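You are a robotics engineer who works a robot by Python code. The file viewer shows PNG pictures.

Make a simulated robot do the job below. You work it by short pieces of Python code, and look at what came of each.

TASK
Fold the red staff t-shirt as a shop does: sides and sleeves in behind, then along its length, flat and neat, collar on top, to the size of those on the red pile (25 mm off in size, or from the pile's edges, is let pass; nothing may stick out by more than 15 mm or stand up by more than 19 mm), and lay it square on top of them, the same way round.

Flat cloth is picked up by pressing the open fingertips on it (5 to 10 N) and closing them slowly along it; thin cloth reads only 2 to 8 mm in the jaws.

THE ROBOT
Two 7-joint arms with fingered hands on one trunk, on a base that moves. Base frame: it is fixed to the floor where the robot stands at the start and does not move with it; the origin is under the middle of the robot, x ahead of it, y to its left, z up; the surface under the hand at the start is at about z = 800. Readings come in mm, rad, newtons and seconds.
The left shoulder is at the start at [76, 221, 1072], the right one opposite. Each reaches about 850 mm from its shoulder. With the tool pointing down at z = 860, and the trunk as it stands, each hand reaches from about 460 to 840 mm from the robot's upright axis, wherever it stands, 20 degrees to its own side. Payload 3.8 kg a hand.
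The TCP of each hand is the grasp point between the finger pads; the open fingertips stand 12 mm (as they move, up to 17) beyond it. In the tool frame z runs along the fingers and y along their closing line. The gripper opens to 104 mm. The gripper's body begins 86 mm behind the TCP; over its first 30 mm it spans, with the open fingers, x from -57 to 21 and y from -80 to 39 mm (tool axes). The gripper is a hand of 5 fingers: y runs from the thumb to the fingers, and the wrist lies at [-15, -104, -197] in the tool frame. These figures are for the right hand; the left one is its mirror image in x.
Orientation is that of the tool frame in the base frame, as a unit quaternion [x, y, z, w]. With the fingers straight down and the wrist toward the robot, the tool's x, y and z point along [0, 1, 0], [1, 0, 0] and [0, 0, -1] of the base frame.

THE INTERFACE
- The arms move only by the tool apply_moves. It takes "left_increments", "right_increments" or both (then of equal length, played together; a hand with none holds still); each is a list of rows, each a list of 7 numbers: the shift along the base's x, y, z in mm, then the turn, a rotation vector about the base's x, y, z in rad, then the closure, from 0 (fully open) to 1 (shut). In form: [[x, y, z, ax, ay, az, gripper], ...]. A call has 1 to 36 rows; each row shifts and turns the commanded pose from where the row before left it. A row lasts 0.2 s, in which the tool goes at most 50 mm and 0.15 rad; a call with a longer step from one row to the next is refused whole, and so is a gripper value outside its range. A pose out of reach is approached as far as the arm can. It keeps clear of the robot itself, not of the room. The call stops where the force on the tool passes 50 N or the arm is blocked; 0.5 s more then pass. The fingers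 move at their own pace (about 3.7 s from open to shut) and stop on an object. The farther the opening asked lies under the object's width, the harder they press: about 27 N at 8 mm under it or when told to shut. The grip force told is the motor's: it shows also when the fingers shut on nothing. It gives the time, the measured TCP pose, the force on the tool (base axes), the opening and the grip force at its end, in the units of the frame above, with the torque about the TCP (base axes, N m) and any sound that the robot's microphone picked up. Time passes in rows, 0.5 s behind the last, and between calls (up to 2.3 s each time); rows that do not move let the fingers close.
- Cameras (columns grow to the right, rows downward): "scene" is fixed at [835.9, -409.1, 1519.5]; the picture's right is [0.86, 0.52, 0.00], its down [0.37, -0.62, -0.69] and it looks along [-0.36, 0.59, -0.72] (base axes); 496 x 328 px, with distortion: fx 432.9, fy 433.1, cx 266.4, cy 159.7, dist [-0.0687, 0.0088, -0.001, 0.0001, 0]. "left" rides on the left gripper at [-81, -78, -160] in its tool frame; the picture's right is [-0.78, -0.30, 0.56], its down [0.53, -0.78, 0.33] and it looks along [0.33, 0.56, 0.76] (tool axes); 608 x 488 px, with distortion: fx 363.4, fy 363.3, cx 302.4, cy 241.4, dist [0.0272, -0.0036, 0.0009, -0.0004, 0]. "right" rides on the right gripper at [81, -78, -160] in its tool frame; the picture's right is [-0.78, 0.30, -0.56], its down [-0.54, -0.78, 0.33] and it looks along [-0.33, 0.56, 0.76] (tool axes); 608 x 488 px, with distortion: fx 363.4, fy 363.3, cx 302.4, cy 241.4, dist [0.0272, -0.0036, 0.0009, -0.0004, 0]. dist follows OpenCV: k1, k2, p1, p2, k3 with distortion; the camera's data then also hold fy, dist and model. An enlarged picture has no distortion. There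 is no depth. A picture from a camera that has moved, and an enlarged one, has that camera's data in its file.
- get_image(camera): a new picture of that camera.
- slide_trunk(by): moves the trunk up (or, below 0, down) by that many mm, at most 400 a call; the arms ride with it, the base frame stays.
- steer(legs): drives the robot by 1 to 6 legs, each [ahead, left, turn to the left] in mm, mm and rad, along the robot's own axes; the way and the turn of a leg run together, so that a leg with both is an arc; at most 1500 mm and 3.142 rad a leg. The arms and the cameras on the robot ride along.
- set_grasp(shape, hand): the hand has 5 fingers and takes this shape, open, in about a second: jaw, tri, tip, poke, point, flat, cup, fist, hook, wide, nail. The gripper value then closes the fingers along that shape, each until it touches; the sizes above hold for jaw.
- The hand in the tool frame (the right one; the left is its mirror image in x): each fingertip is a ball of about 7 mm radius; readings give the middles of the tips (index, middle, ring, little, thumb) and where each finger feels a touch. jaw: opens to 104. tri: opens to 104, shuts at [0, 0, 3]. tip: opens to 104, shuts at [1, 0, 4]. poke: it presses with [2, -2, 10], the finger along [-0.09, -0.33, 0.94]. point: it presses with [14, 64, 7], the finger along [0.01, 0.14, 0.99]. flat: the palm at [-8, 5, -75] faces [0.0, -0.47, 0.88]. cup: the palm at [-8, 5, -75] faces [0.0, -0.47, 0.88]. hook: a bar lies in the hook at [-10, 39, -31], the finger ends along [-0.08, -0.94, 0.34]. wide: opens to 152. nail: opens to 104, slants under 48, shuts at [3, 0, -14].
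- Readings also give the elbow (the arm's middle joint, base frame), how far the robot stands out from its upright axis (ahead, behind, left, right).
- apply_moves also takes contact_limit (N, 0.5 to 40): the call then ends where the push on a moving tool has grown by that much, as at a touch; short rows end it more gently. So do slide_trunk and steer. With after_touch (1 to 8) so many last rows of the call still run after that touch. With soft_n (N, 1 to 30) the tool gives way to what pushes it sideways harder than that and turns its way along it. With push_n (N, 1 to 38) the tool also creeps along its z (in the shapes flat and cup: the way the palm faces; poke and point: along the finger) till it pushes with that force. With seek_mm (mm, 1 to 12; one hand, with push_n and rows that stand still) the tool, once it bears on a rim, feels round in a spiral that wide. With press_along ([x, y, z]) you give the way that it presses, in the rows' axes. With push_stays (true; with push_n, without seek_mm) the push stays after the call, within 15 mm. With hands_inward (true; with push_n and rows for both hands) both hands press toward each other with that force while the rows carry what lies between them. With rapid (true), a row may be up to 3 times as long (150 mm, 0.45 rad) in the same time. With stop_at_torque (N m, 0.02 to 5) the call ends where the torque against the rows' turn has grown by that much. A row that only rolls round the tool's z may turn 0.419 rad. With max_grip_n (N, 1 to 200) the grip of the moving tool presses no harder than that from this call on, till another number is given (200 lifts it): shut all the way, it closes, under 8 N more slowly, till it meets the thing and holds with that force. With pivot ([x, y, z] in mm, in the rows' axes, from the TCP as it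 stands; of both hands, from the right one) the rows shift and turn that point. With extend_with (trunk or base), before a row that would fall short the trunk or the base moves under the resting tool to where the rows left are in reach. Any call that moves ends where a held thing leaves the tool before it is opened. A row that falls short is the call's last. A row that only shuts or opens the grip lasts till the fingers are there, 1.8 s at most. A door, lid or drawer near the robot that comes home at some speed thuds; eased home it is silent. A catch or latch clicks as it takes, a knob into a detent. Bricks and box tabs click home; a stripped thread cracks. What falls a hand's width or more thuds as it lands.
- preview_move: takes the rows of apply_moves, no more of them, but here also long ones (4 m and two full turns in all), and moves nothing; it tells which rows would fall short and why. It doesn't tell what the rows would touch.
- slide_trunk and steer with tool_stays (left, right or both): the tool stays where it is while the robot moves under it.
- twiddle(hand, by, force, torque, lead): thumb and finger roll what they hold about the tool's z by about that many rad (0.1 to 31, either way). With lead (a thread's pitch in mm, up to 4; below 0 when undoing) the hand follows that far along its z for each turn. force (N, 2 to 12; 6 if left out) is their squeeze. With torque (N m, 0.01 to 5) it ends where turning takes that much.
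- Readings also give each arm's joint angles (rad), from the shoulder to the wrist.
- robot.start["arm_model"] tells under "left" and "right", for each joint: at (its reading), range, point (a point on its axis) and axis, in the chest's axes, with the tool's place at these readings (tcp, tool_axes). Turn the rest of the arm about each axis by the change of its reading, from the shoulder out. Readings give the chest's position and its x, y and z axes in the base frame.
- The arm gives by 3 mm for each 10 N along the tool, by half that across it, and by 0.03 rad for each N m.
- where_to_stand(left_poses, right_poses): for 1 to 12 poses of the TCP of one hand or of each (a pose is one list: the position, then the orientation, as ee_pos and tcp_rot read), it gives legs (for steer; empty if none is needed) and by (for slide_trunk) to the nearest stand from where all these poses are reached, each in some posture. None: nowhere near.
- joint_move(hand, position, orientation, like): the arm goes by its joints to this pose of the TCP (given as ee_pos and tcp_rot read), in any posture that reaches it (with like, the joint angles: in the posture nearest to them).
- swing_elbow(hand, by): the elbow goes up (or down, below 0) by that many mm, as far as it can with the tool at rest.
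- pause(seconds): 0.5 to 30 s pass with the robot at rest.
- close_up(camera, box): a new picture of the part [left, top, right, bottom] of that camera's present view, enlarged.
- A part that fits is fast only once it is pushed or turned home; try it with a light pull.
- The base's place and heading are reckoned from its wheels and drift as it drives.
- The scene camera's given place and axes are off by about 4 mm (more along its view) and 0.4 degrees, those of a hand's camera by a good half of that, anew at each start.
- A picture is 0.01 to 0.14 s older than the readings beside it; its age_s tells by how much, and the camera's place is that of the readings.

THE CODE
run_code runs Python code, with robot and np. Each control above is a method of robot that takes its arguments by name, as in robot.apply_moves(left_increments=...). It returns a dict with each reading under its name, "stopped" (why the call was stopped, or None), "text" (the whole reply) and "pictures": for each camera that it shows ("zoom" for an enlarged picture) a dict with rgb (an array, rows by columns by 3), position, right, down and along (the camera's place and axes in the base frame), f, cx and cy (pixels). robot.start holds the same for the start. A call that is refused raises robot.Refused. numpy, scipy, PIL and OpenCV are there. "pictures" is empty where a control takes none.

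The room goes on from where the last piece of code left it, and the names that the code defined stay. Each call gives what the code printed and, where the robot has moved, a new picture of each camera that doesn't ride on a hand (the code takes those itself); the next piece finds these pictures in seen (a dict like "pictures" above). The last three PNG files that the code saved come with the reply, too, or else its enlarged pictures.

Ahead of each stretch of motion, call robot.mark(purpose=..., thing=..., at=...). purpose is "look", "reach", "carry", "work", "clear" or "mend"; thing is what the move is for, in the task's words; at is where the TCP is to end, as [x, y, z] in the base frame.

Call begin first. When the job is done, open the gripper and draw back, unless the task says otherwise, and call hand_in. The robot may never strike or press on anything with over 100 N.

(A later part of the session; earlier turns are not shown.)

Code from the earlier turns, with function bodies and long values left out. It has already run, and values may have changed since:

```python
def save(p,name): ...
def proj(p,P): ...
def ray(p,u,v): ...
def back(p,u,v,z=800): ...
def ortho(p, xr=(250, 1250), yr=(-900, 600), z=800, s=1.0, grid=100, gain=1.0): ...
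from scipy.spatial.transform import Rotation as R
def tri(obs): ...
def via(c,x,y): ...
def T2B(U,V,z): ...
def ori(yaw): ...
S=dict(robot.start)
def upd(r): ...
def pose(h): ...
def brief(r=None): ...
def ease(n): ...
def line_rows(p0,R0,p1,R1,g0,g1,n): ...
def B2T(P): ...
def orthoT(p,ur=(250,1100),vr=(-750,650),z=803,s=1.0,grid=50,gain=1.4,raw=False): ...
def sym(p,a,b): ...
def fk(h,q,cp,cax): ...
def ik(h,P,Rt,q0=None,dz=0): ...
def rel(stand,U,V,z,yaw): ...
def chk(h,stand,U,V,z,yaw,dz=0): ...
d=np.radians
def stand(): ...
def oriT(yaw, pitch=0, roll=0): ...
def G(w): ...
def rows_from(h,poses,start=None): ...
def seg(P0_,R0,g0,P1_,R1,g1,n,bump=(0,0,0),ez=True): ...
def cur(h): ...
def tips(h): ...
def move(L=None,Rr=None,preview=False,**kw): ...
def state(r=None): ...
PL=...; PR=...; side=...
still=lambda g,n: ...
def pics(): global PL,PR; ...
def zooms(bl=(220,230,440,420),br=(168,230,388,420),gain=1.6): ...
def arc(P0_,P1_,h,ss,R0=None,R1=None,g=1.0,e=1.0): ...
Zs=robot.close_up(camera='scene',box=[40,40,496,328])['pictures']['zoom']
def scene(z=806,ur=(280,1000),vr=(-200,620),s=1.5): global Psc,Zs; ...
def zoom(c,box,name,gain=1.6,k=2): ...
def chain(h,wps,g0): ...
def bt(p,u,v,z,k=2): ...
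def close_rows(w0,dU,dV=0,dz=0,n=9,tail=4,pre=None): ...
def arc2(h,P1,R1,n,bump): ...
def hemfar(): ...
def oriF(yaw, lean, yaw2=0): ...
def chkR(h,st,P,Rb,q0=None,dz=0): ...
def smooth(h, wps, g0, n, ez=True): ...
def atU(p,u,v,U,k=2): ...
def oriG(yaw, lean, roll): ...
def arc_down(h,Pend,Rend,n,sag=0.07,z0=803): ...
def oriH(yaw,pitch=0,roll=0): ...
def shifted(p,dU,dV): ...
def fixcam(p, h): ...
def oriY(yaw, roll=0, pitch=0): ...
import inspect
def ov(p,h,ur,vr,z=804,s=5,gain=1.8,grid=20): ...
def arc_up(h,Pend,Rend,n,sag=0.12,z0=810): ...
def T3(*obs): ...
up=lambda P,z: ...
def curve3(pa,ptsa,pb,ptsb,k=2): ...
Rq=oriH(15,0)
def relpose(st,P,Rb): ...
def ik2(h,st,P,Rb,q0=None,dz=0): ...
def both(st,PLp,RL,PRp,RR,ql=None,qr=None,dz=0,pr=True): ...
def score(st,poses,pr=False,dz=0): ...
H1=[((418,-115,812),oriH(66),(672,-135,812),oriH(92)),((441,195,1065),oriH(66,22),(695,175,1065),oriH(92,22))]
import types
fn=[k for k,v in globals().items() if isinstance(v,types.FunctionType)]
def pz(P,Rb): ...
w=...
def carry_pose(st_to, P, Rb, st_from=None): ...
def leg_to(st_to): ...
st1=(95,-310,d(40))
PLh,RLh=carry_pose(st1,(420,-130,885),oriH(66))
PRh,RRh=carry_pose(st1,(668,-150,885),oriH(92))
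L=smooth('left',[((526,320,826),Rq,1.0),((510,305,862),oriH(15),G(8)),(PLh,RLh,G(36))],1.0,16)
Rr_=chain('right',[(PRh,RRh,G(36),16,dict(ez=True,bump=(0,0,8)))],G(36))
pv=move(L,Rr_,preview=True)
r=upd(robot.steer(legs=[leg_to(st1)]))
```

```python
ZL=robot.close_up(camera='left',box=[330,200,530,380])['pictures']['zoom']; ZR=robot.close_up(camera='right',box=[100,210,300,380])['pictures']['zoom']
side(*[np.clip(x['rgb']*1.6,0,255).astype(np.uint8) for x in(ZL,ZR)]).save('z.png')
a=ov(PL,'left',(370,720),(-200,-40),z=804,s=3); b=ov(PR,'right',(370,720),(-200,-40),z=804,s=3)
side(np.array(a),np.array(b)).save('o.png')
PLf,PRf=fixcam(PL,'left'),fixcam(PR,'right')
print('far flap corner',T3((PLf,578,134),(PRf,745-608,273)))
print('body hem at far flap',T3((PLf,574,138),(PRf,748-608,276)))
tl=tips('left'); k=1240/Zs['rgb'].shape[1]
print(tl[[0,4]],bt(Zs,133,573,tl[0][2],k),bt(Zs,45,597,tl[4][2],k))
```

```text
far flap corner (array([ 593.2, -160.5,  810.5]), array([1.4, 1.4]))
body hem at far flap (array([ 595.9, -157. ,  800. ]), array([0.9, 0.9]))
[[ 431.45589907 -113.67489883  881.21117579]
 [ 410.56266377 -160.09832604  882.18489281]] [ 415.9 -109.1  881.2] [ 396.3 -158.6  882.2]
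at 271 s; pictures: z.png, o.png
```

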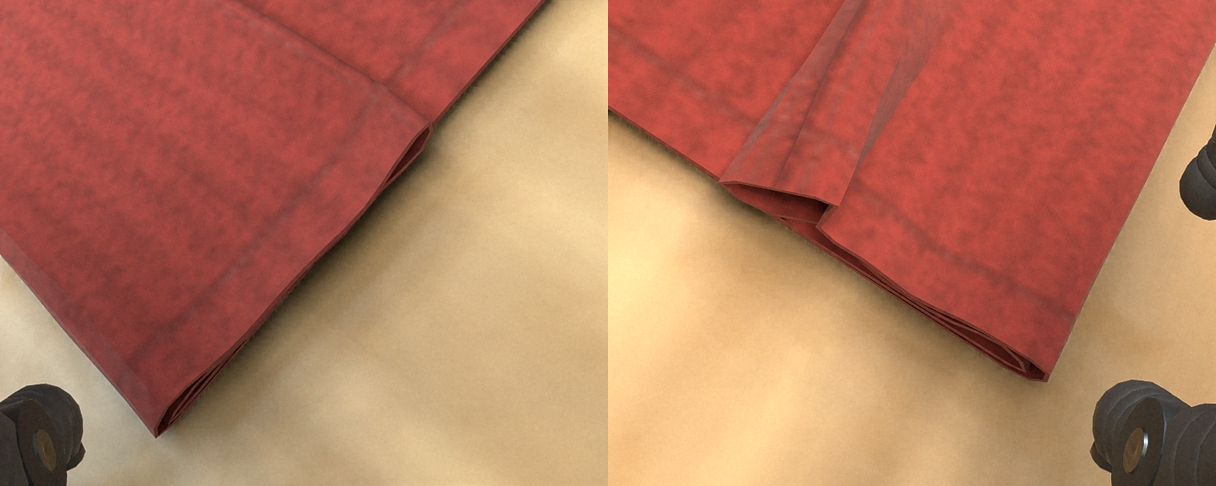

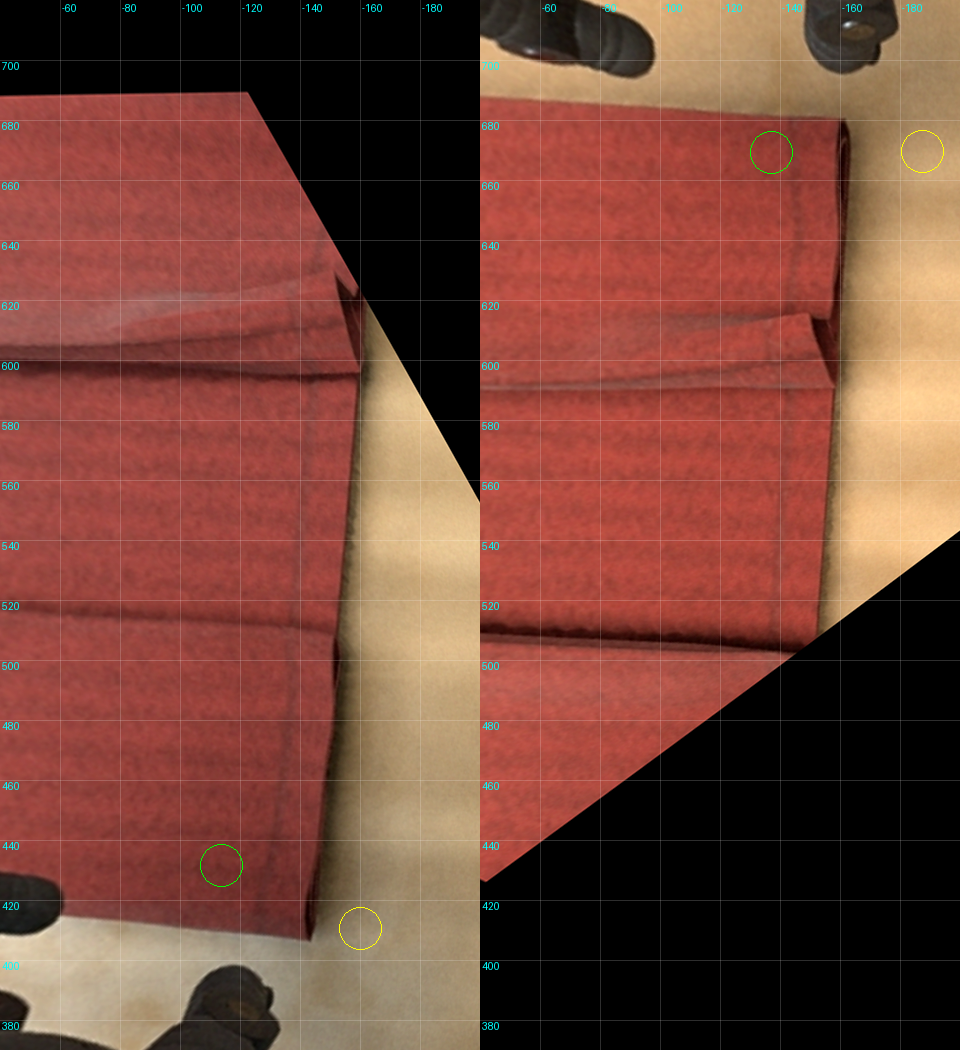

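```python
print('pleat top',T3((PLf,596,90),(PRf,781-608,281)))
RL2=oriH(72); RR2=oriH(92); g=G(32)
robot.mark(purpose='reach',thing='red staff t-shirt, both hem corners',at=[float(x) for x in T2B(671,-136,828)])
Rr_=smooth('right',[((646,-130,842),RR2,g),((638,-126,820.5),RR2,g),((592,-123,819.5),RR2,g),((592,-126,842),RR2,g),((640,-133,846),RR2,g),((671,-136,828),RR2,g)],G(36),22)
L=chain('left',[((421,-119,828),RL2,g,22,dict(ez=True))],G(36))
pv=move(L,Rr_,preview=True); print(pv)
if pv.startswith('every'):
    r=move(L,Rr_); print(S['left_joint angles'],S['right_joint angles'])
    pics()
    a=ov(PL,'left',(380,500),(-180,-60),z=806,s=5); b=ov(PR,'right',(580,700),(-190,-70),z=806,s=5)
    side(np.array(a),np.array(b)).save('o.png')
```

```text
pleat top (array([ 612.6, -158.6,  824.6]), array([1.2, 1.2]))
every row is in reach
t 276.0 stopped: None
  left [ 420.4 -118.7  827.1] ypr [71.9 -0.1  0.1] F [-0.2, 0.0, 0.4] w 31.9 gf 0.0
  right [ 670.2 -136.   827. ] ypr [91.8  0.3  0.2] F [0.4, 0.3, -0.7] w 32.8 gf 0.1
[2.021, 0.012, -1.841, 1.998, 1.299, -1.777, 2.536] [1.272, 1.114, -1.051, 1.742, 1.604, -1.045, -0.421]
at 276 s; pictures: scene, h.png, o.png
```

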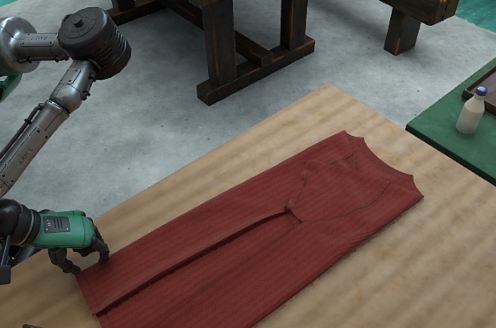

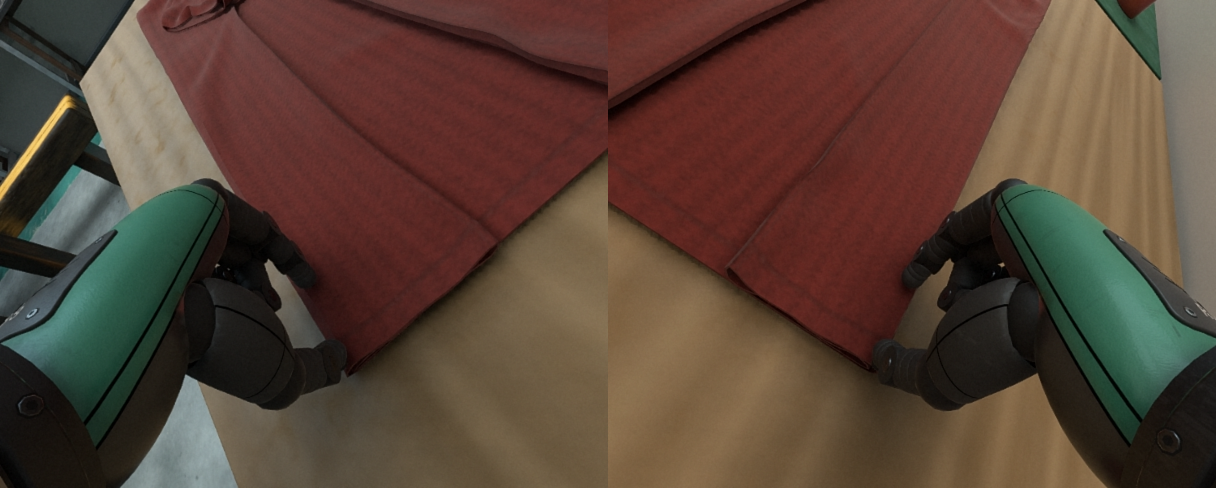

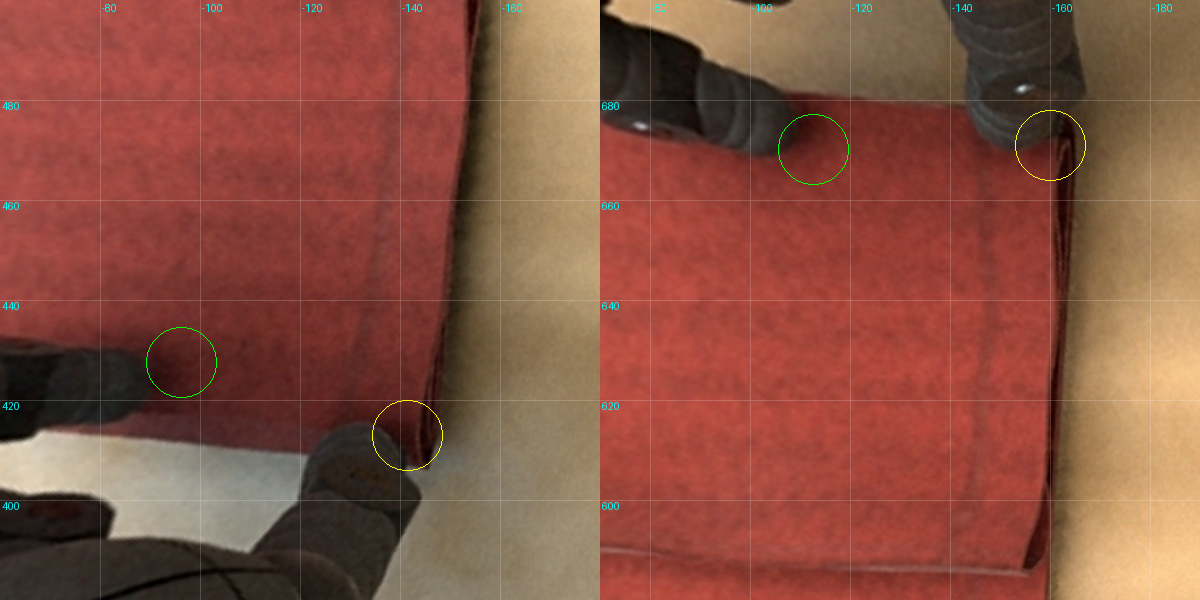

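```python
robot.mark(purpose='work',thing='red staff t-shirt, pinch both hem corners',at=[float(x) for x in T2B(669,-121,812)])
L=chain('left',[((422,-117.5,816),RL2,g,3)],g); Rr_=chain('right',[((668.5,-134.5,816),RR2,g,3)],g)
r=move(L,Rr_)
if not S['stopped']:
    r=upd(robot.apply_moves(left_increments=still(g,6),right_increments=still(g,6),push_n=6)); state(r)
    print(tips('left')[[0,4]],tips('right')[[0,4]])
pics(); a,b=zooms(bl=(250,230,440,400),br=(168,230,358,400),gain=1.6)
```

```text
t 277.0 stopped: None
  left [ 422.5 -117.9  816.4] ypr [71.9  0.1 -0.1] F [0.0, -0.3, 0.8] w 31.7 gf 0.1
  right [ 668.8 -134.7  817.2] ypr [92.3 -0.1 -0.2] F [0.5, 0.6, 0.1] w 32.8 gf 0.1
t 278.7 stopped: None
  left [ 421.9 -117.5  813.6] ypr [71.9  0.  -0.4] F [0.1, -0.7, 6.1] w 32.6 gf 0.0
  right [ 668.1 -133.9  811.8] ypr [92.3 -0.3 -0.3] F [-0.4, 1.1, 5.8] w 31.3 gf 0.0
[[ 429.05598956  -95.20425313  810.19707006]
 [ 414.40362375 -140.28284913  810.0012166 ]] [[ 667.68883234 -110.51224803  808.01404737]
 [ 669.02064035 -157.90064095  808.58545306]]
at 279 s; pictures: scene, h.png, z.png
```

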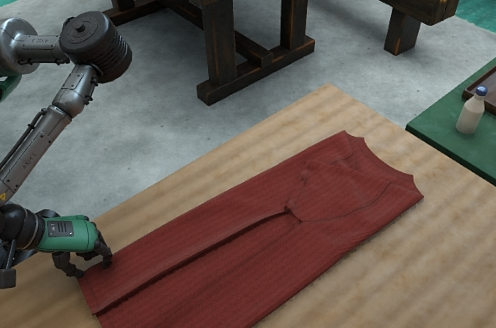

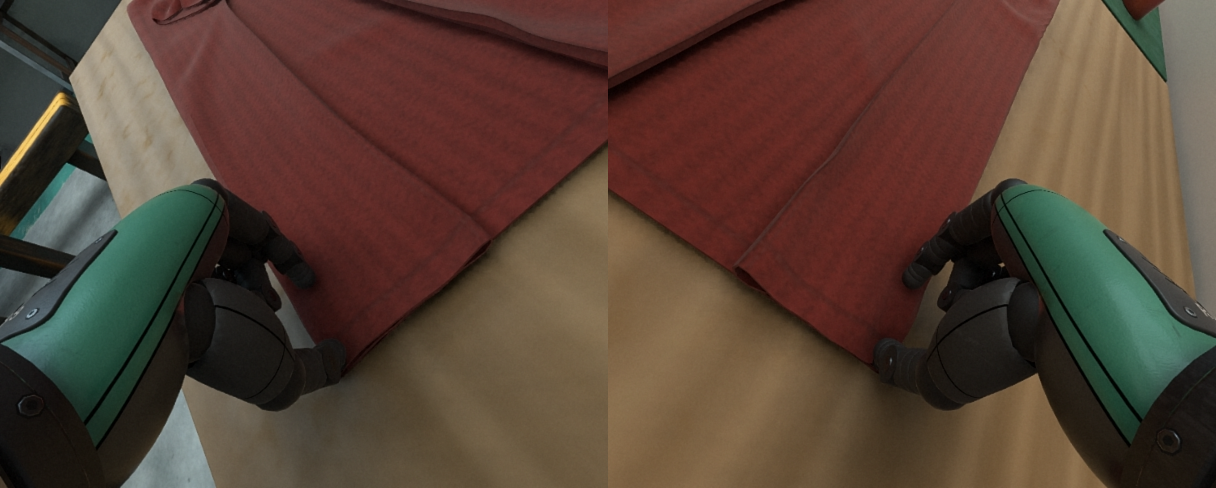

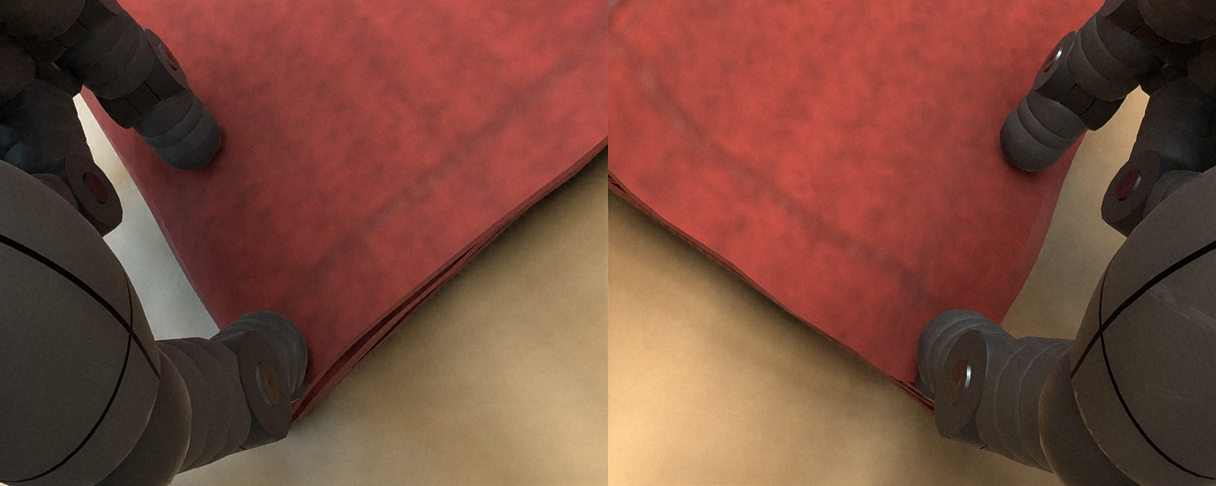

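```python
Lr=close_rows(32,14*np.cos(d(72)),14*np.sin(d(72)),n=9,tail=4)
Rr_=close_rows(32,14*np.cos(d(92)),14*np.sin(d(92)),n=9,tail=4)
r=upd(robot.apply_moves(left_increments=Lr,right_increments=Rr_,push_n=6,max_grip_n=10)); state(r)
print(tips('left')[[0,4]],tips('right')[[0,4]])
pics(); a,b=zooms(bl=(250,230,440,400),br=(168,230,358,400),gain=1.6); scene()
```

```text
t 281.5 stopped: None
  left [ 426.1 -105.2  813. ] ypr [71.8  0.  -0.4] F [-1.6, -1.6, 6.7] w 10.4 gf 10.1
  right [ 667.7 -121.2  809.5] ypr [92.3 -0.3 -0.3] F [-0.2, -1.4, 6.4] w 12.4 gf 9.8
[[ 430.73240749  -98.42872741  809.9140707 ]
 [ 424.23111742 -113.65907008  811.20631272]] [[ 666.11881662 -114.32879454  807.82578981]
 [ 667.14511515 -129.80533455  808.95424912]]
at 282 s; pictures: scene, z.png, s.png, o.png
```

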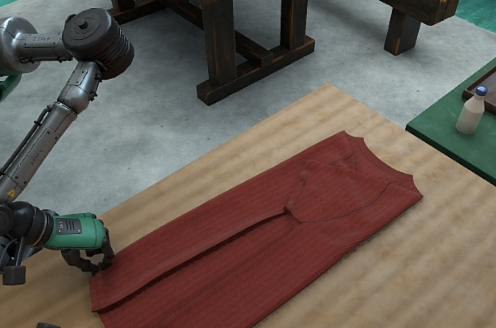

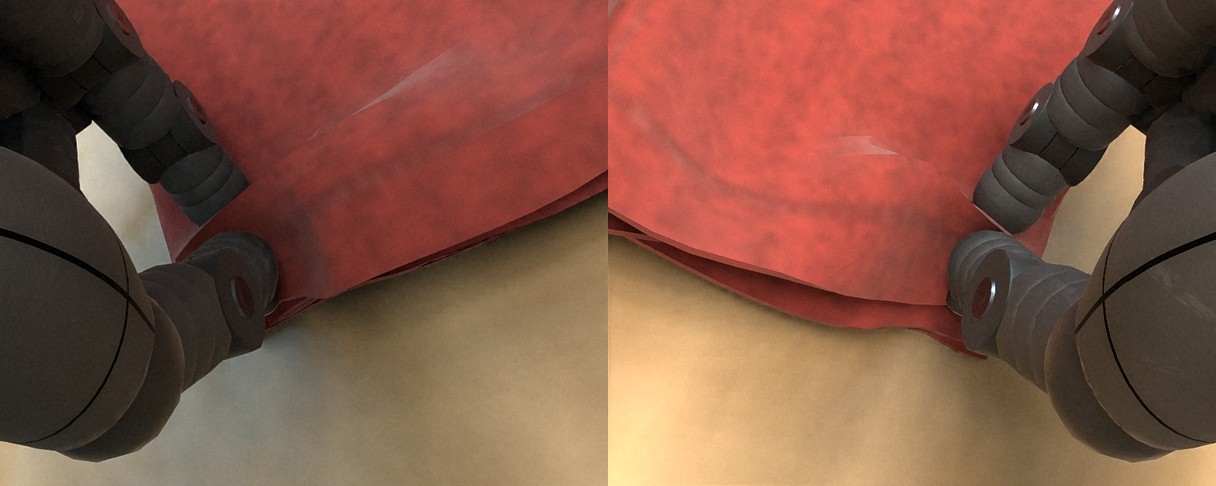

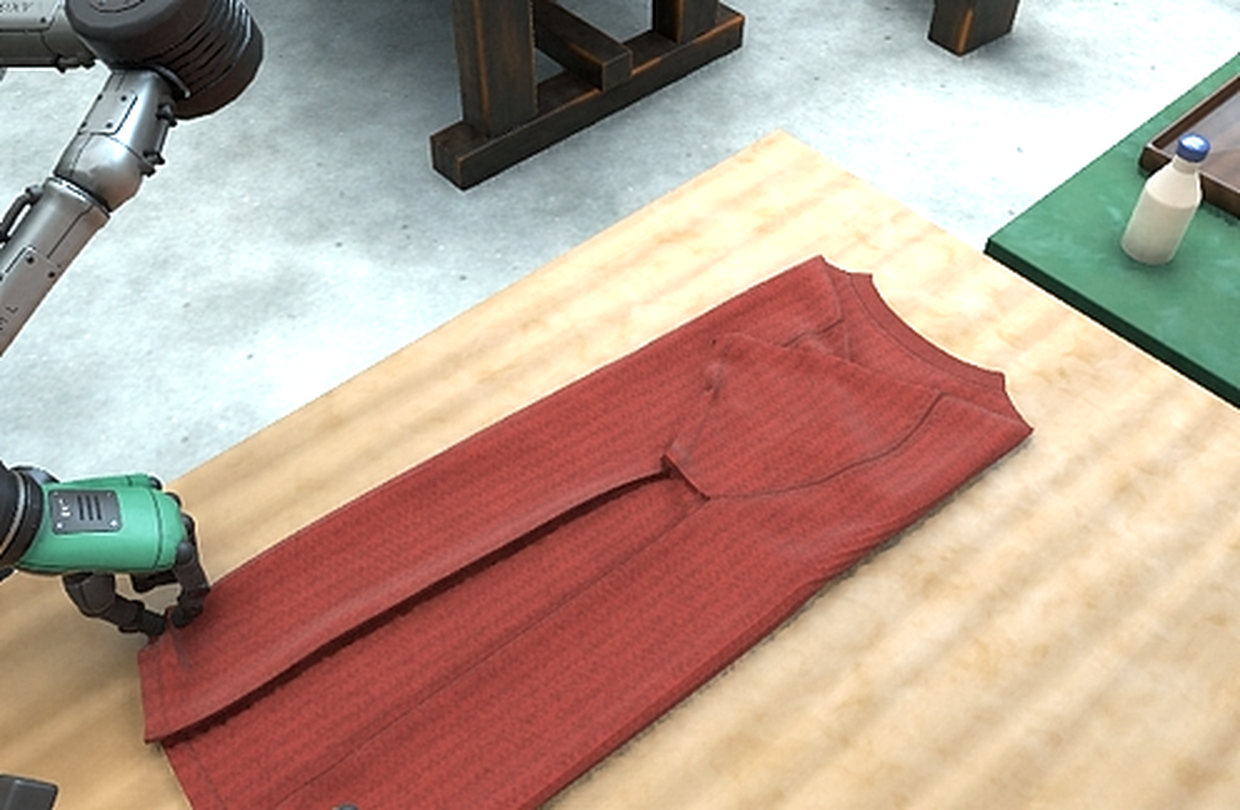

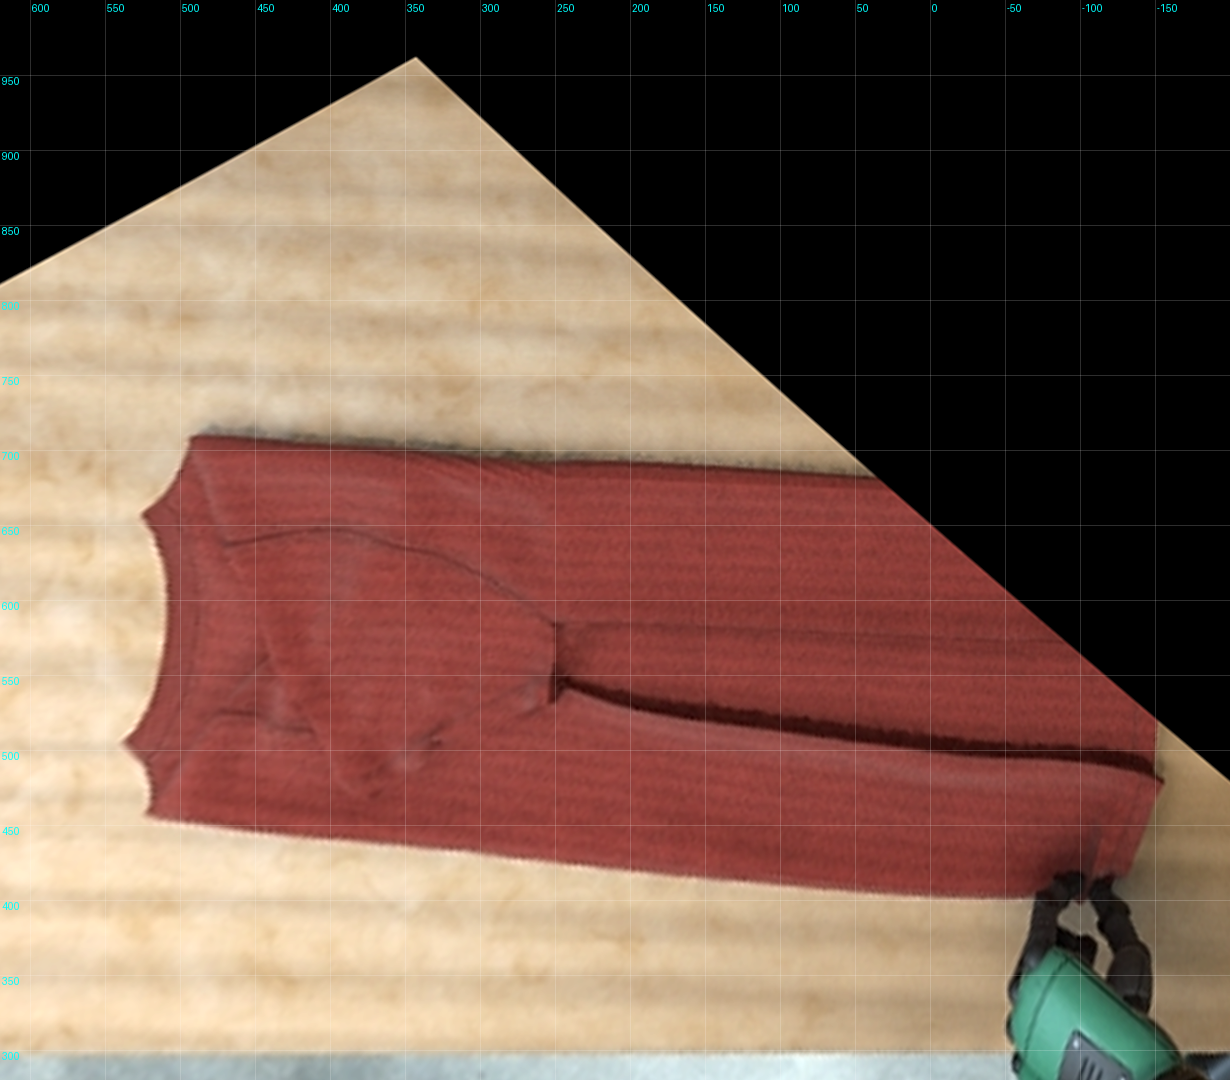

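```python
a_=np.array([0.078,0.997,0]); PL_s=np.array([426.1,-105.2,813]); PR_s=np.array([667.7,-121.2,811])
robot.mark(purpose='work',thing='red staff t-shirt, fold the hem up to the collar',at=[float(x) for x in T2B(690,170,1080)])
L=chain('left',[(PL_s+32*a_+[0,0,68],oriH(71,6),1.0,7,dict(ez=True,bump=(0,-4,3)))],1.0)
Rr_=chain('right',[(PR_s+32*a_+[0,0,68],oriH(92,6),1.0,7,dict(ez=True,bump=(0,-4,3)))],1.0)
pv=move(L,Rr_,preview=True); print(pv)
if pv.startswith('every'):
    r=move(L,Rr_)
    pics(); scene()
```

```text
every row is in reach
t 283.4 stopped: None
  left [428.7 -72.1 878.7] ypr [71.3 -5.8  0.4] F [-0.2, -0.3, -0.3] w 9.7 gf 9.8
  right [670.6 -88.3 875.4] ypr [92.  -5.8  0.1] F [0.5, 0.7, -0.4] w 11.9 gf 10.1
at 284 s; pictures: scene, h.png, s.png, o.png
```

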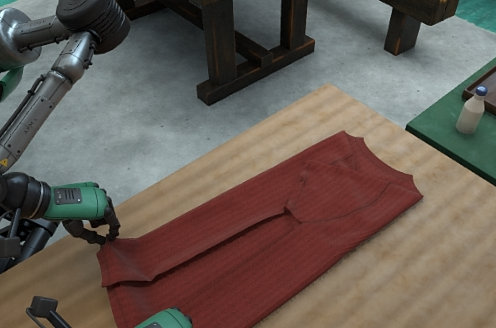

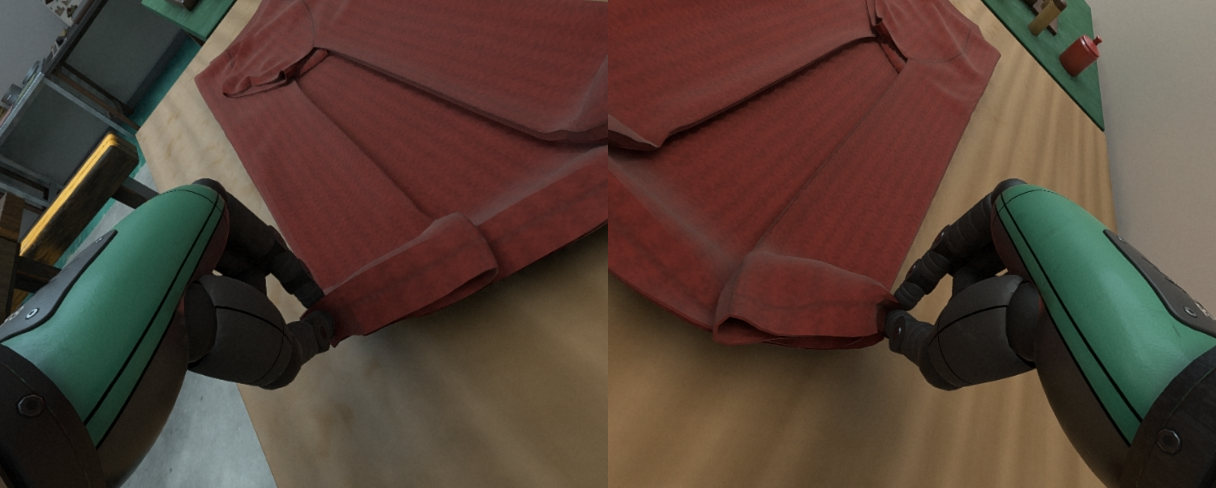

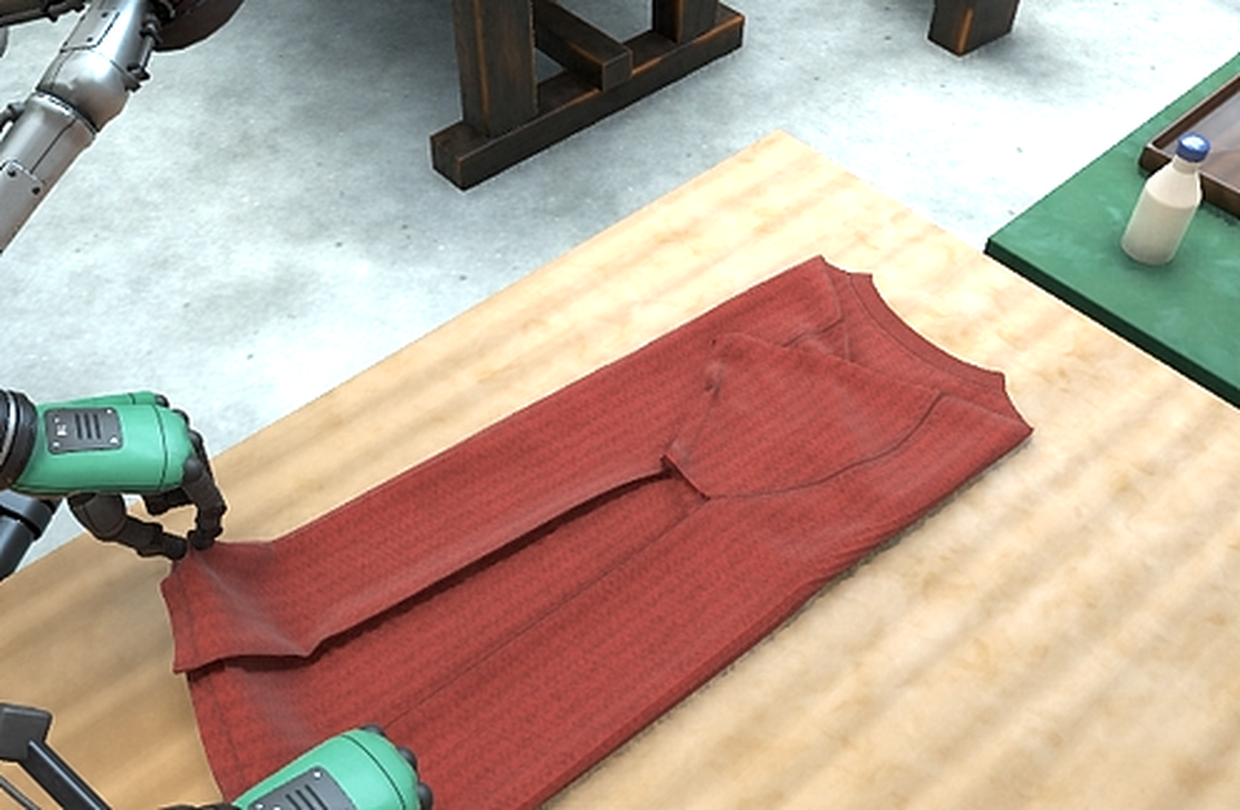

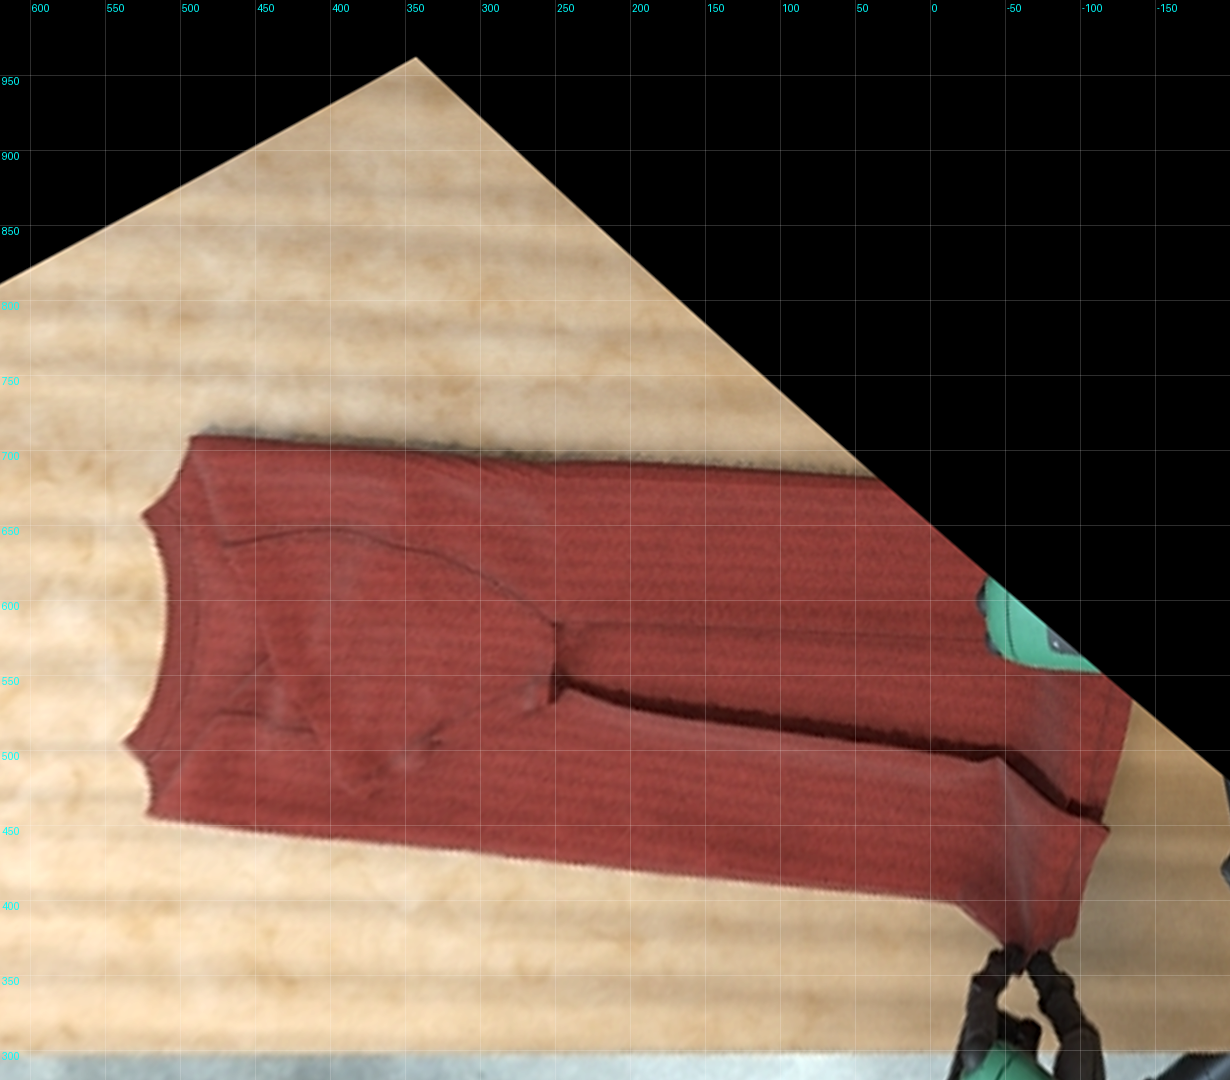

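```python
n_=np.array([0.997,-0.078,0])
def wp(P,s,h,o=0): return P+s*a_+o*n_+[0,0,h]
L=smooth('left',[(wp(PL_s,150,186,-2),oriH(69,16),1.0),(wp(PL_s,292,274,-3),oriH(68,22),1.0)],1.0,16)
Rr_=smooth('right',[(wp(PR_s,150,188,2),oriH(92,16),1.0),(wp(PR_s,292,276,3),oriH(92,22),1.0)],1.0,16)
pv=move(L,Rr_,preview=True); print(pv)
if pv.startswith('every'):
    r=move(L,Rr_); print(S['left_joint angles'],S['right_joint angles'])
    pics(); scene()
```

```text
every row is in reach
t 291.9 stopped: None
  left [ 446.9  186.4 1086.7] ypr [ 68.1 -22.3  -0.3] F [0.2, -0.6, 0.3] w 9.7 gf 9.9
  right [ 692.4  167.8 1085.8] ypr [ 91.8 -22.2   0.3] F [0.7, 1.0, -0.7] w 11.3 gf 10.2
[2.545, 0.658, -1.932, 1.909, 1.121, -1.592, 1.656] [2.065, 0.0, -1.625, 0.206, 2.388, -1.04, -0.822]
at 293 s; pictures: scene, h.png, s.png, o.png
```

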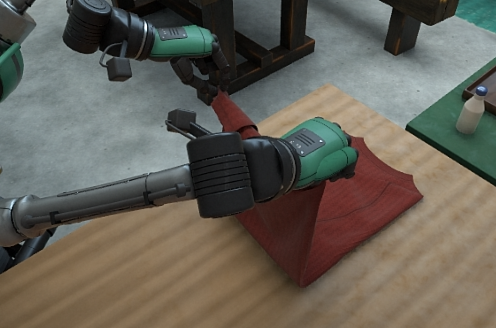

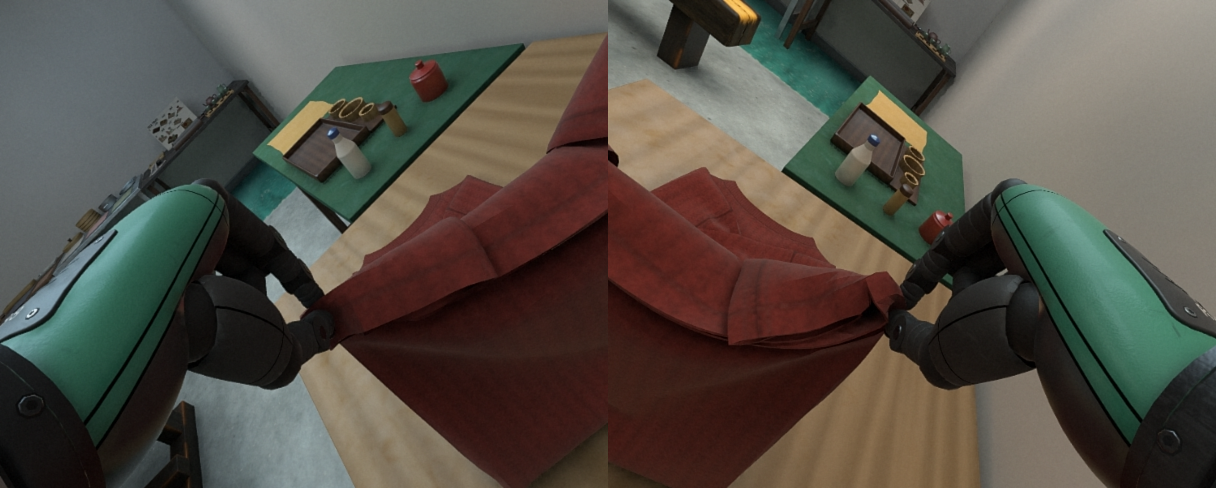

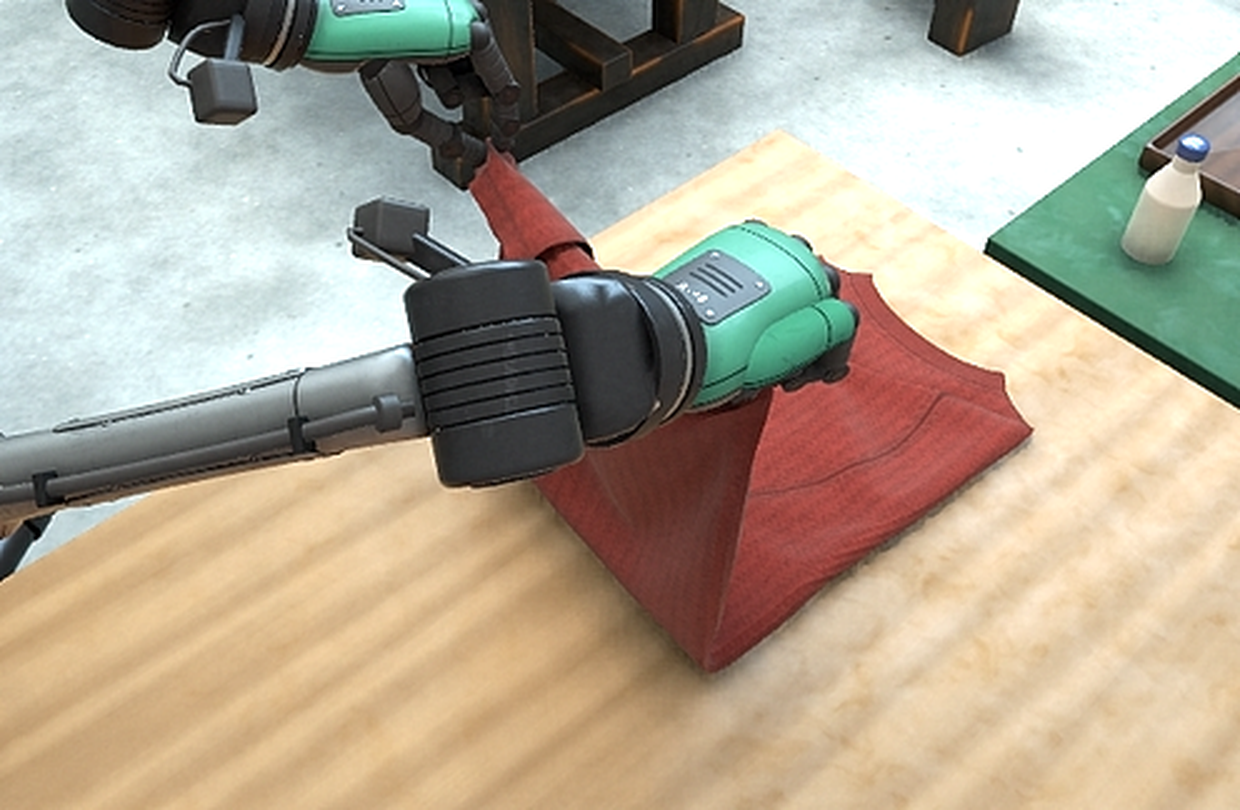

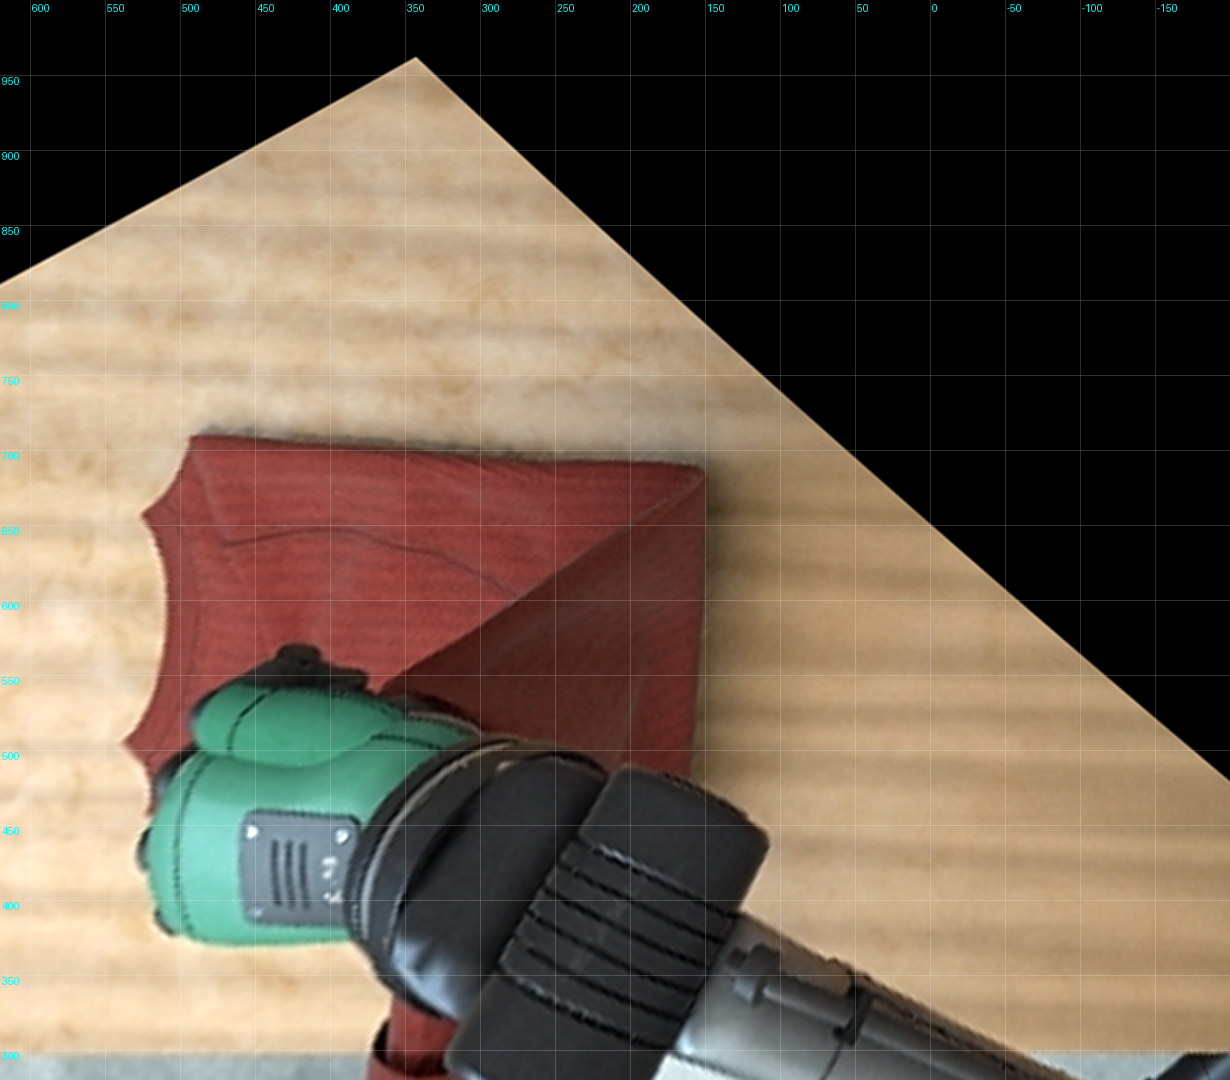

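```python
H2=[(cur('left')[0],oriH(68,22),cur('right')[0],oriH(92,22)),(wp(PL_s,450,165,-3),oriH(68,12),wp(PR_s,450,167,3),oriH(92,12)),(wp(PL_s,572,25,-3),oriH(68,0),wp(PR_s,572,27,3),oriH(92,0))]
res=[]
for hd in(39,50):
    for U0 in(95,125):
        for V0 in(-60,-10,40,90):
            res.append((round(float(score((U0,V0,d(hd)),H2)),2),hd,U0,V0))
print(sorted(res)[::-1][:10])
b=sorted(res)[-1]; score((b[2],b[3],d(b[1])),H2,pr=True); score((125,20,d(39)),H2,pr=True)
```

```text
[(0.01, 50, 125, -60), (-0.03, 50, 95, -10), (-0.08, 39, 95, 40), (-0.15, 50, 125, -10), (-0.17, 39, 125, -10), (-0.2, 50, 95, 40), (-0.22, 39, 125, 40), (-0.23, 39, 95, 90), (-0.28, 50, 125, 40), (-0.33, 39, 125, 90)]
  L e0 m0.16j6 ch205 el[ 269.  194. 1292.] q[ 2.7  0.  -1.6  1.9  1.5 -1.8  2.1] | R e0 m0.69j4 ch469 el[ 155. -503. 1060.] q[ 1.3  1.4 -0.6  1.8  1.9 -1.1 -0.3] | gap 144
  L e0 m0.31j6 ch336 el[ 339.  300. 1176.] q[ 2.2  0.4 -1.7  1.9  1.1 -1.7  1.8] | R e0 m0.84j6 ch484 el[ 291. -414. 1022.] q[ 1.5  0.8 -0.9  1.4  1.5 -1.2 -0.3] | gap 136
  L e0 m0.47j6 ch433 el[ 340.  333. 1012.] q[ 1.6  0.5 -1.4  1.6  0.7 -1.5  1.4] | R e3 m0.16j4 ch393 el[ 369. -215. 1054.] q[ 1.7  0.1 -0.8  0.2  1.2 -1.1 -0.7] | gap 121
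  L e0 m0.07j6 ch175 el[ 239.  174. 1311.] q[ 2.8 -0.1 -1.6  1.9  1.7 -1.9  2.2] | R e0 m0.72j4 ch460 el[ 191. -490. 1044.] q[ 1.4  1.2 -0.6  1.8  1.9 -1.2 -0.4] | gap 144
  L e0 m0.24j6 ch290 el[ 312.  306. 1224.] q[ 2.4  0.4 -1.8  2.1  1.3 -1.8  2.1] | R e0 m0.82j6 ch477 el[ 306. -396. 1019.] q[ 1.5  0.7 -0.9  1.5  1.5 -1.2 -0.3] | gap 136
  L e0 m0.35j6 ch410 el[ 312.  393. 1046.] q[ 1.7  0.7 -1.6  2.   0.8 -1.7  1.7] | R e0 m0.53j2 ch399 el[ 365. -232. 1022.] q[ 1.6  0.1 -1.   0.6  1.4 -1.1 -0.6] | gap 124
at 293 s; pictures: none, as the robot has not moved
```

```python
H2=[(cur('left')[0],oriH(68,22),cur('right')[0],oriH(92,22)),(wp(PL_s,450,165,-3),oriH(68,15),wp(PR_s,450,167,3),oriH(88,15)),(wp(PL_s,580,25,-3),oriH(68,10),wp(PR_s,580,27,3),oriH(84,10))]
for st in[(120,-70,d(45)),(130,-90,d(50)),(110,-50,d(45)),(140,-110,d(55))]:
    print(st); print(score(st,H2,pr=True))
```

```text
(120, -70, np.float64(0.7853981633974483))
  L e0 m0.15j6 ch217 el[ 269.  220. 1293.] q[ 2.7  0.1 -1.7  1.9  1.5 -1.9  2.1] | R e0 m0.78j4 ch474 el[ 217. -477. 1043.] q[ 1.4  1.1 -0.6  1.7  1.8 -1.2 -0.3] | gap 144
  L e0 m0.28j6 ch342 el[ 328.  330. 1174.] q[ 2.2  0.5 -1.7  2.   1.  -1.7  1.9] | R e0 m0.90j6 ch469 el[ 318. -378. 1018.] q[ 1.5  0.6 -0.9  1.3  1.4 -1.1 -0.2] | gap 131
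  L e0 m0.48j6 ch439 el[ 319.  374. 1011.] q[ 1.5  0.6 -1.4  1.7  0.5 -1.5  1.5] | R e4 m0.16j4 ch376 el[ 366. -187. 1044.] q[ 1.6 -0.  -0.8  0.2  1.3 -0.8 -0.7] | gap 117
-0.034917921689853304
(130, -90, np.float64(0.8726646259971648))
  L e0 m0.18j6 ch218 el[ 277.  220. 1286.] q[ 2.6  0.1 -1.6  1.9  1.4 -1.8  2. ] | R e0 m0.72j4 ch469 el[ 186. -492. 1050.] q[ 1.4  1.2 -0.6  1.8  1.8 -1.1 -0.2] | gap 144
  L e0 m0.31j6 ch348 el[ 338.  319. 1160.] q[ 2.1  0.4 -1.7  2.   1.  -1.7  1.8] | R e0 m0.91j6 ch479 el[ 301. -402. 1017.] q[ 1.5  0.7 -0.9  1.4  1.4 -1.1 -0.2] | gap 131
  L e0 m0.50j6 ch432 el[327. 344. 982.] q[ 1.4  0.5 -1.3  1.6  0.5 -1.5  1.3] | R e0 m0.40j4 ch402 el[ 365. -236. 1024.] q[ 1.6  0.1 -1.   0.4  1.3 -0.8 -0.5] | gap 121
0.11630823227058538
(110, -50, np.float64(0.7853981633974483))
  L e0 m0.14j6 ch212 el[ 266.  198. 1295.] q[ 2.7  0.  -1.6  1.9  1.5 -1.9  2.1] | R e0 m0.79j4 ch481 el[ 203. -484. 1045.] q[ 1.4  1.2 -0.6  1.7  1.8 -1.2 -0.3] | gap 144
  L e0 m0.28j6 ch333 el[ 332.  310. 1185.] q[ 2.2  0.4 -1.8  2.   1.1 -1.7  1.9] | R e0 m0.90j6 ch475 el[ 308. -392. 1017.] q[ 1.5  0.7 -0.9  1.4  1.4 -1.1 -0.3] | gap 131
  L e0 m0.46j6 ch431 el[ 327.  363. 1018.] q[ 1.6  0.6 -1.5  1.8  0.6 -1.6  1.5] | R e0 m0.38j4 ch396 el[ 366. -225. 1025.] q[ 1.6  0.1 -1.   0.4  1.4 -0.9 -0.6] | gap 121
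0.0778614590963358
(140, -110, np.float64(0.9599310885968813))
  L e0 m0.21j6 ch220 el[ 285.  219. 1278.] q[ 2.6  0.1 -1.6  1.9  1.4 -1.8  2. ] | R e0 m0.66j4 ch466 el[ 150. -505. 1063.] q[ 1.4  1.4 -0.6  1.9  1.8 -1.1 -0.2] | gap 144
  L e0 m0.34j6 ch355 el[ 348.  305. 1144.] q[ 2.1  0.4 -1.6  1.9  0.9 -1.7  1.7] | R e0 m0.94j6 ch488 el[ 280. -425. 1020.] q[ 1.5  0.8 -0.9  1.5  1.4 -1.1 -0.1] | gap 131
  L e0 m0.56j6 ch425 el[337. 314. 975.] q[ 1.4  0.4 -1.2  1.5  0.4 -1.4  1.2] | R e0 m0.58j4 ch421 el[ 357. -277. 1009.] q[ 1.5  0.3 -0.9  0.6  1.2 -0.9 -0.4] | gap 121
0.1329179703062992
at 293 s; pictures: none, as the robot has not moved
```

```python
st2=(126,-88,d(52))
r=upd(robot.steer(legs=[leg_to(st2)],tool_stays='both')); state(r); print(stand(),np.degrees(stand()[2]))
print(S['left_joint angles'],S['right_joint angles'])
pics(); scene()
```

```text
t 295.5 stopped: None
  left [ 446.6  186.6 1086.3] ypr [ 68.1 -22.3  -0.3] F [0.3, -0.4, 0.2] w 9.7 gf 10.2
  right [ 692.2  168.3 1085.7] ypr [ 91.7 -22.1   0.1] F [0.3, 0.6, -0.6] w 11.3 gf 9.9
  | cut short: leg 1
(np.float64(92.58538810741922), np.float64(-305.80681141694436), np.float64(0.6836872898470133)) 39.17239621497128
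[2.545, 0.658, -1.932, 1.909, 1.121, -1.592, 1.658] [2.065, 0.0, -1.627, 0.208, 2.388, -1.04, -0.822]
at 296 s; pictures: scene, h.png, s.png, o.png
```

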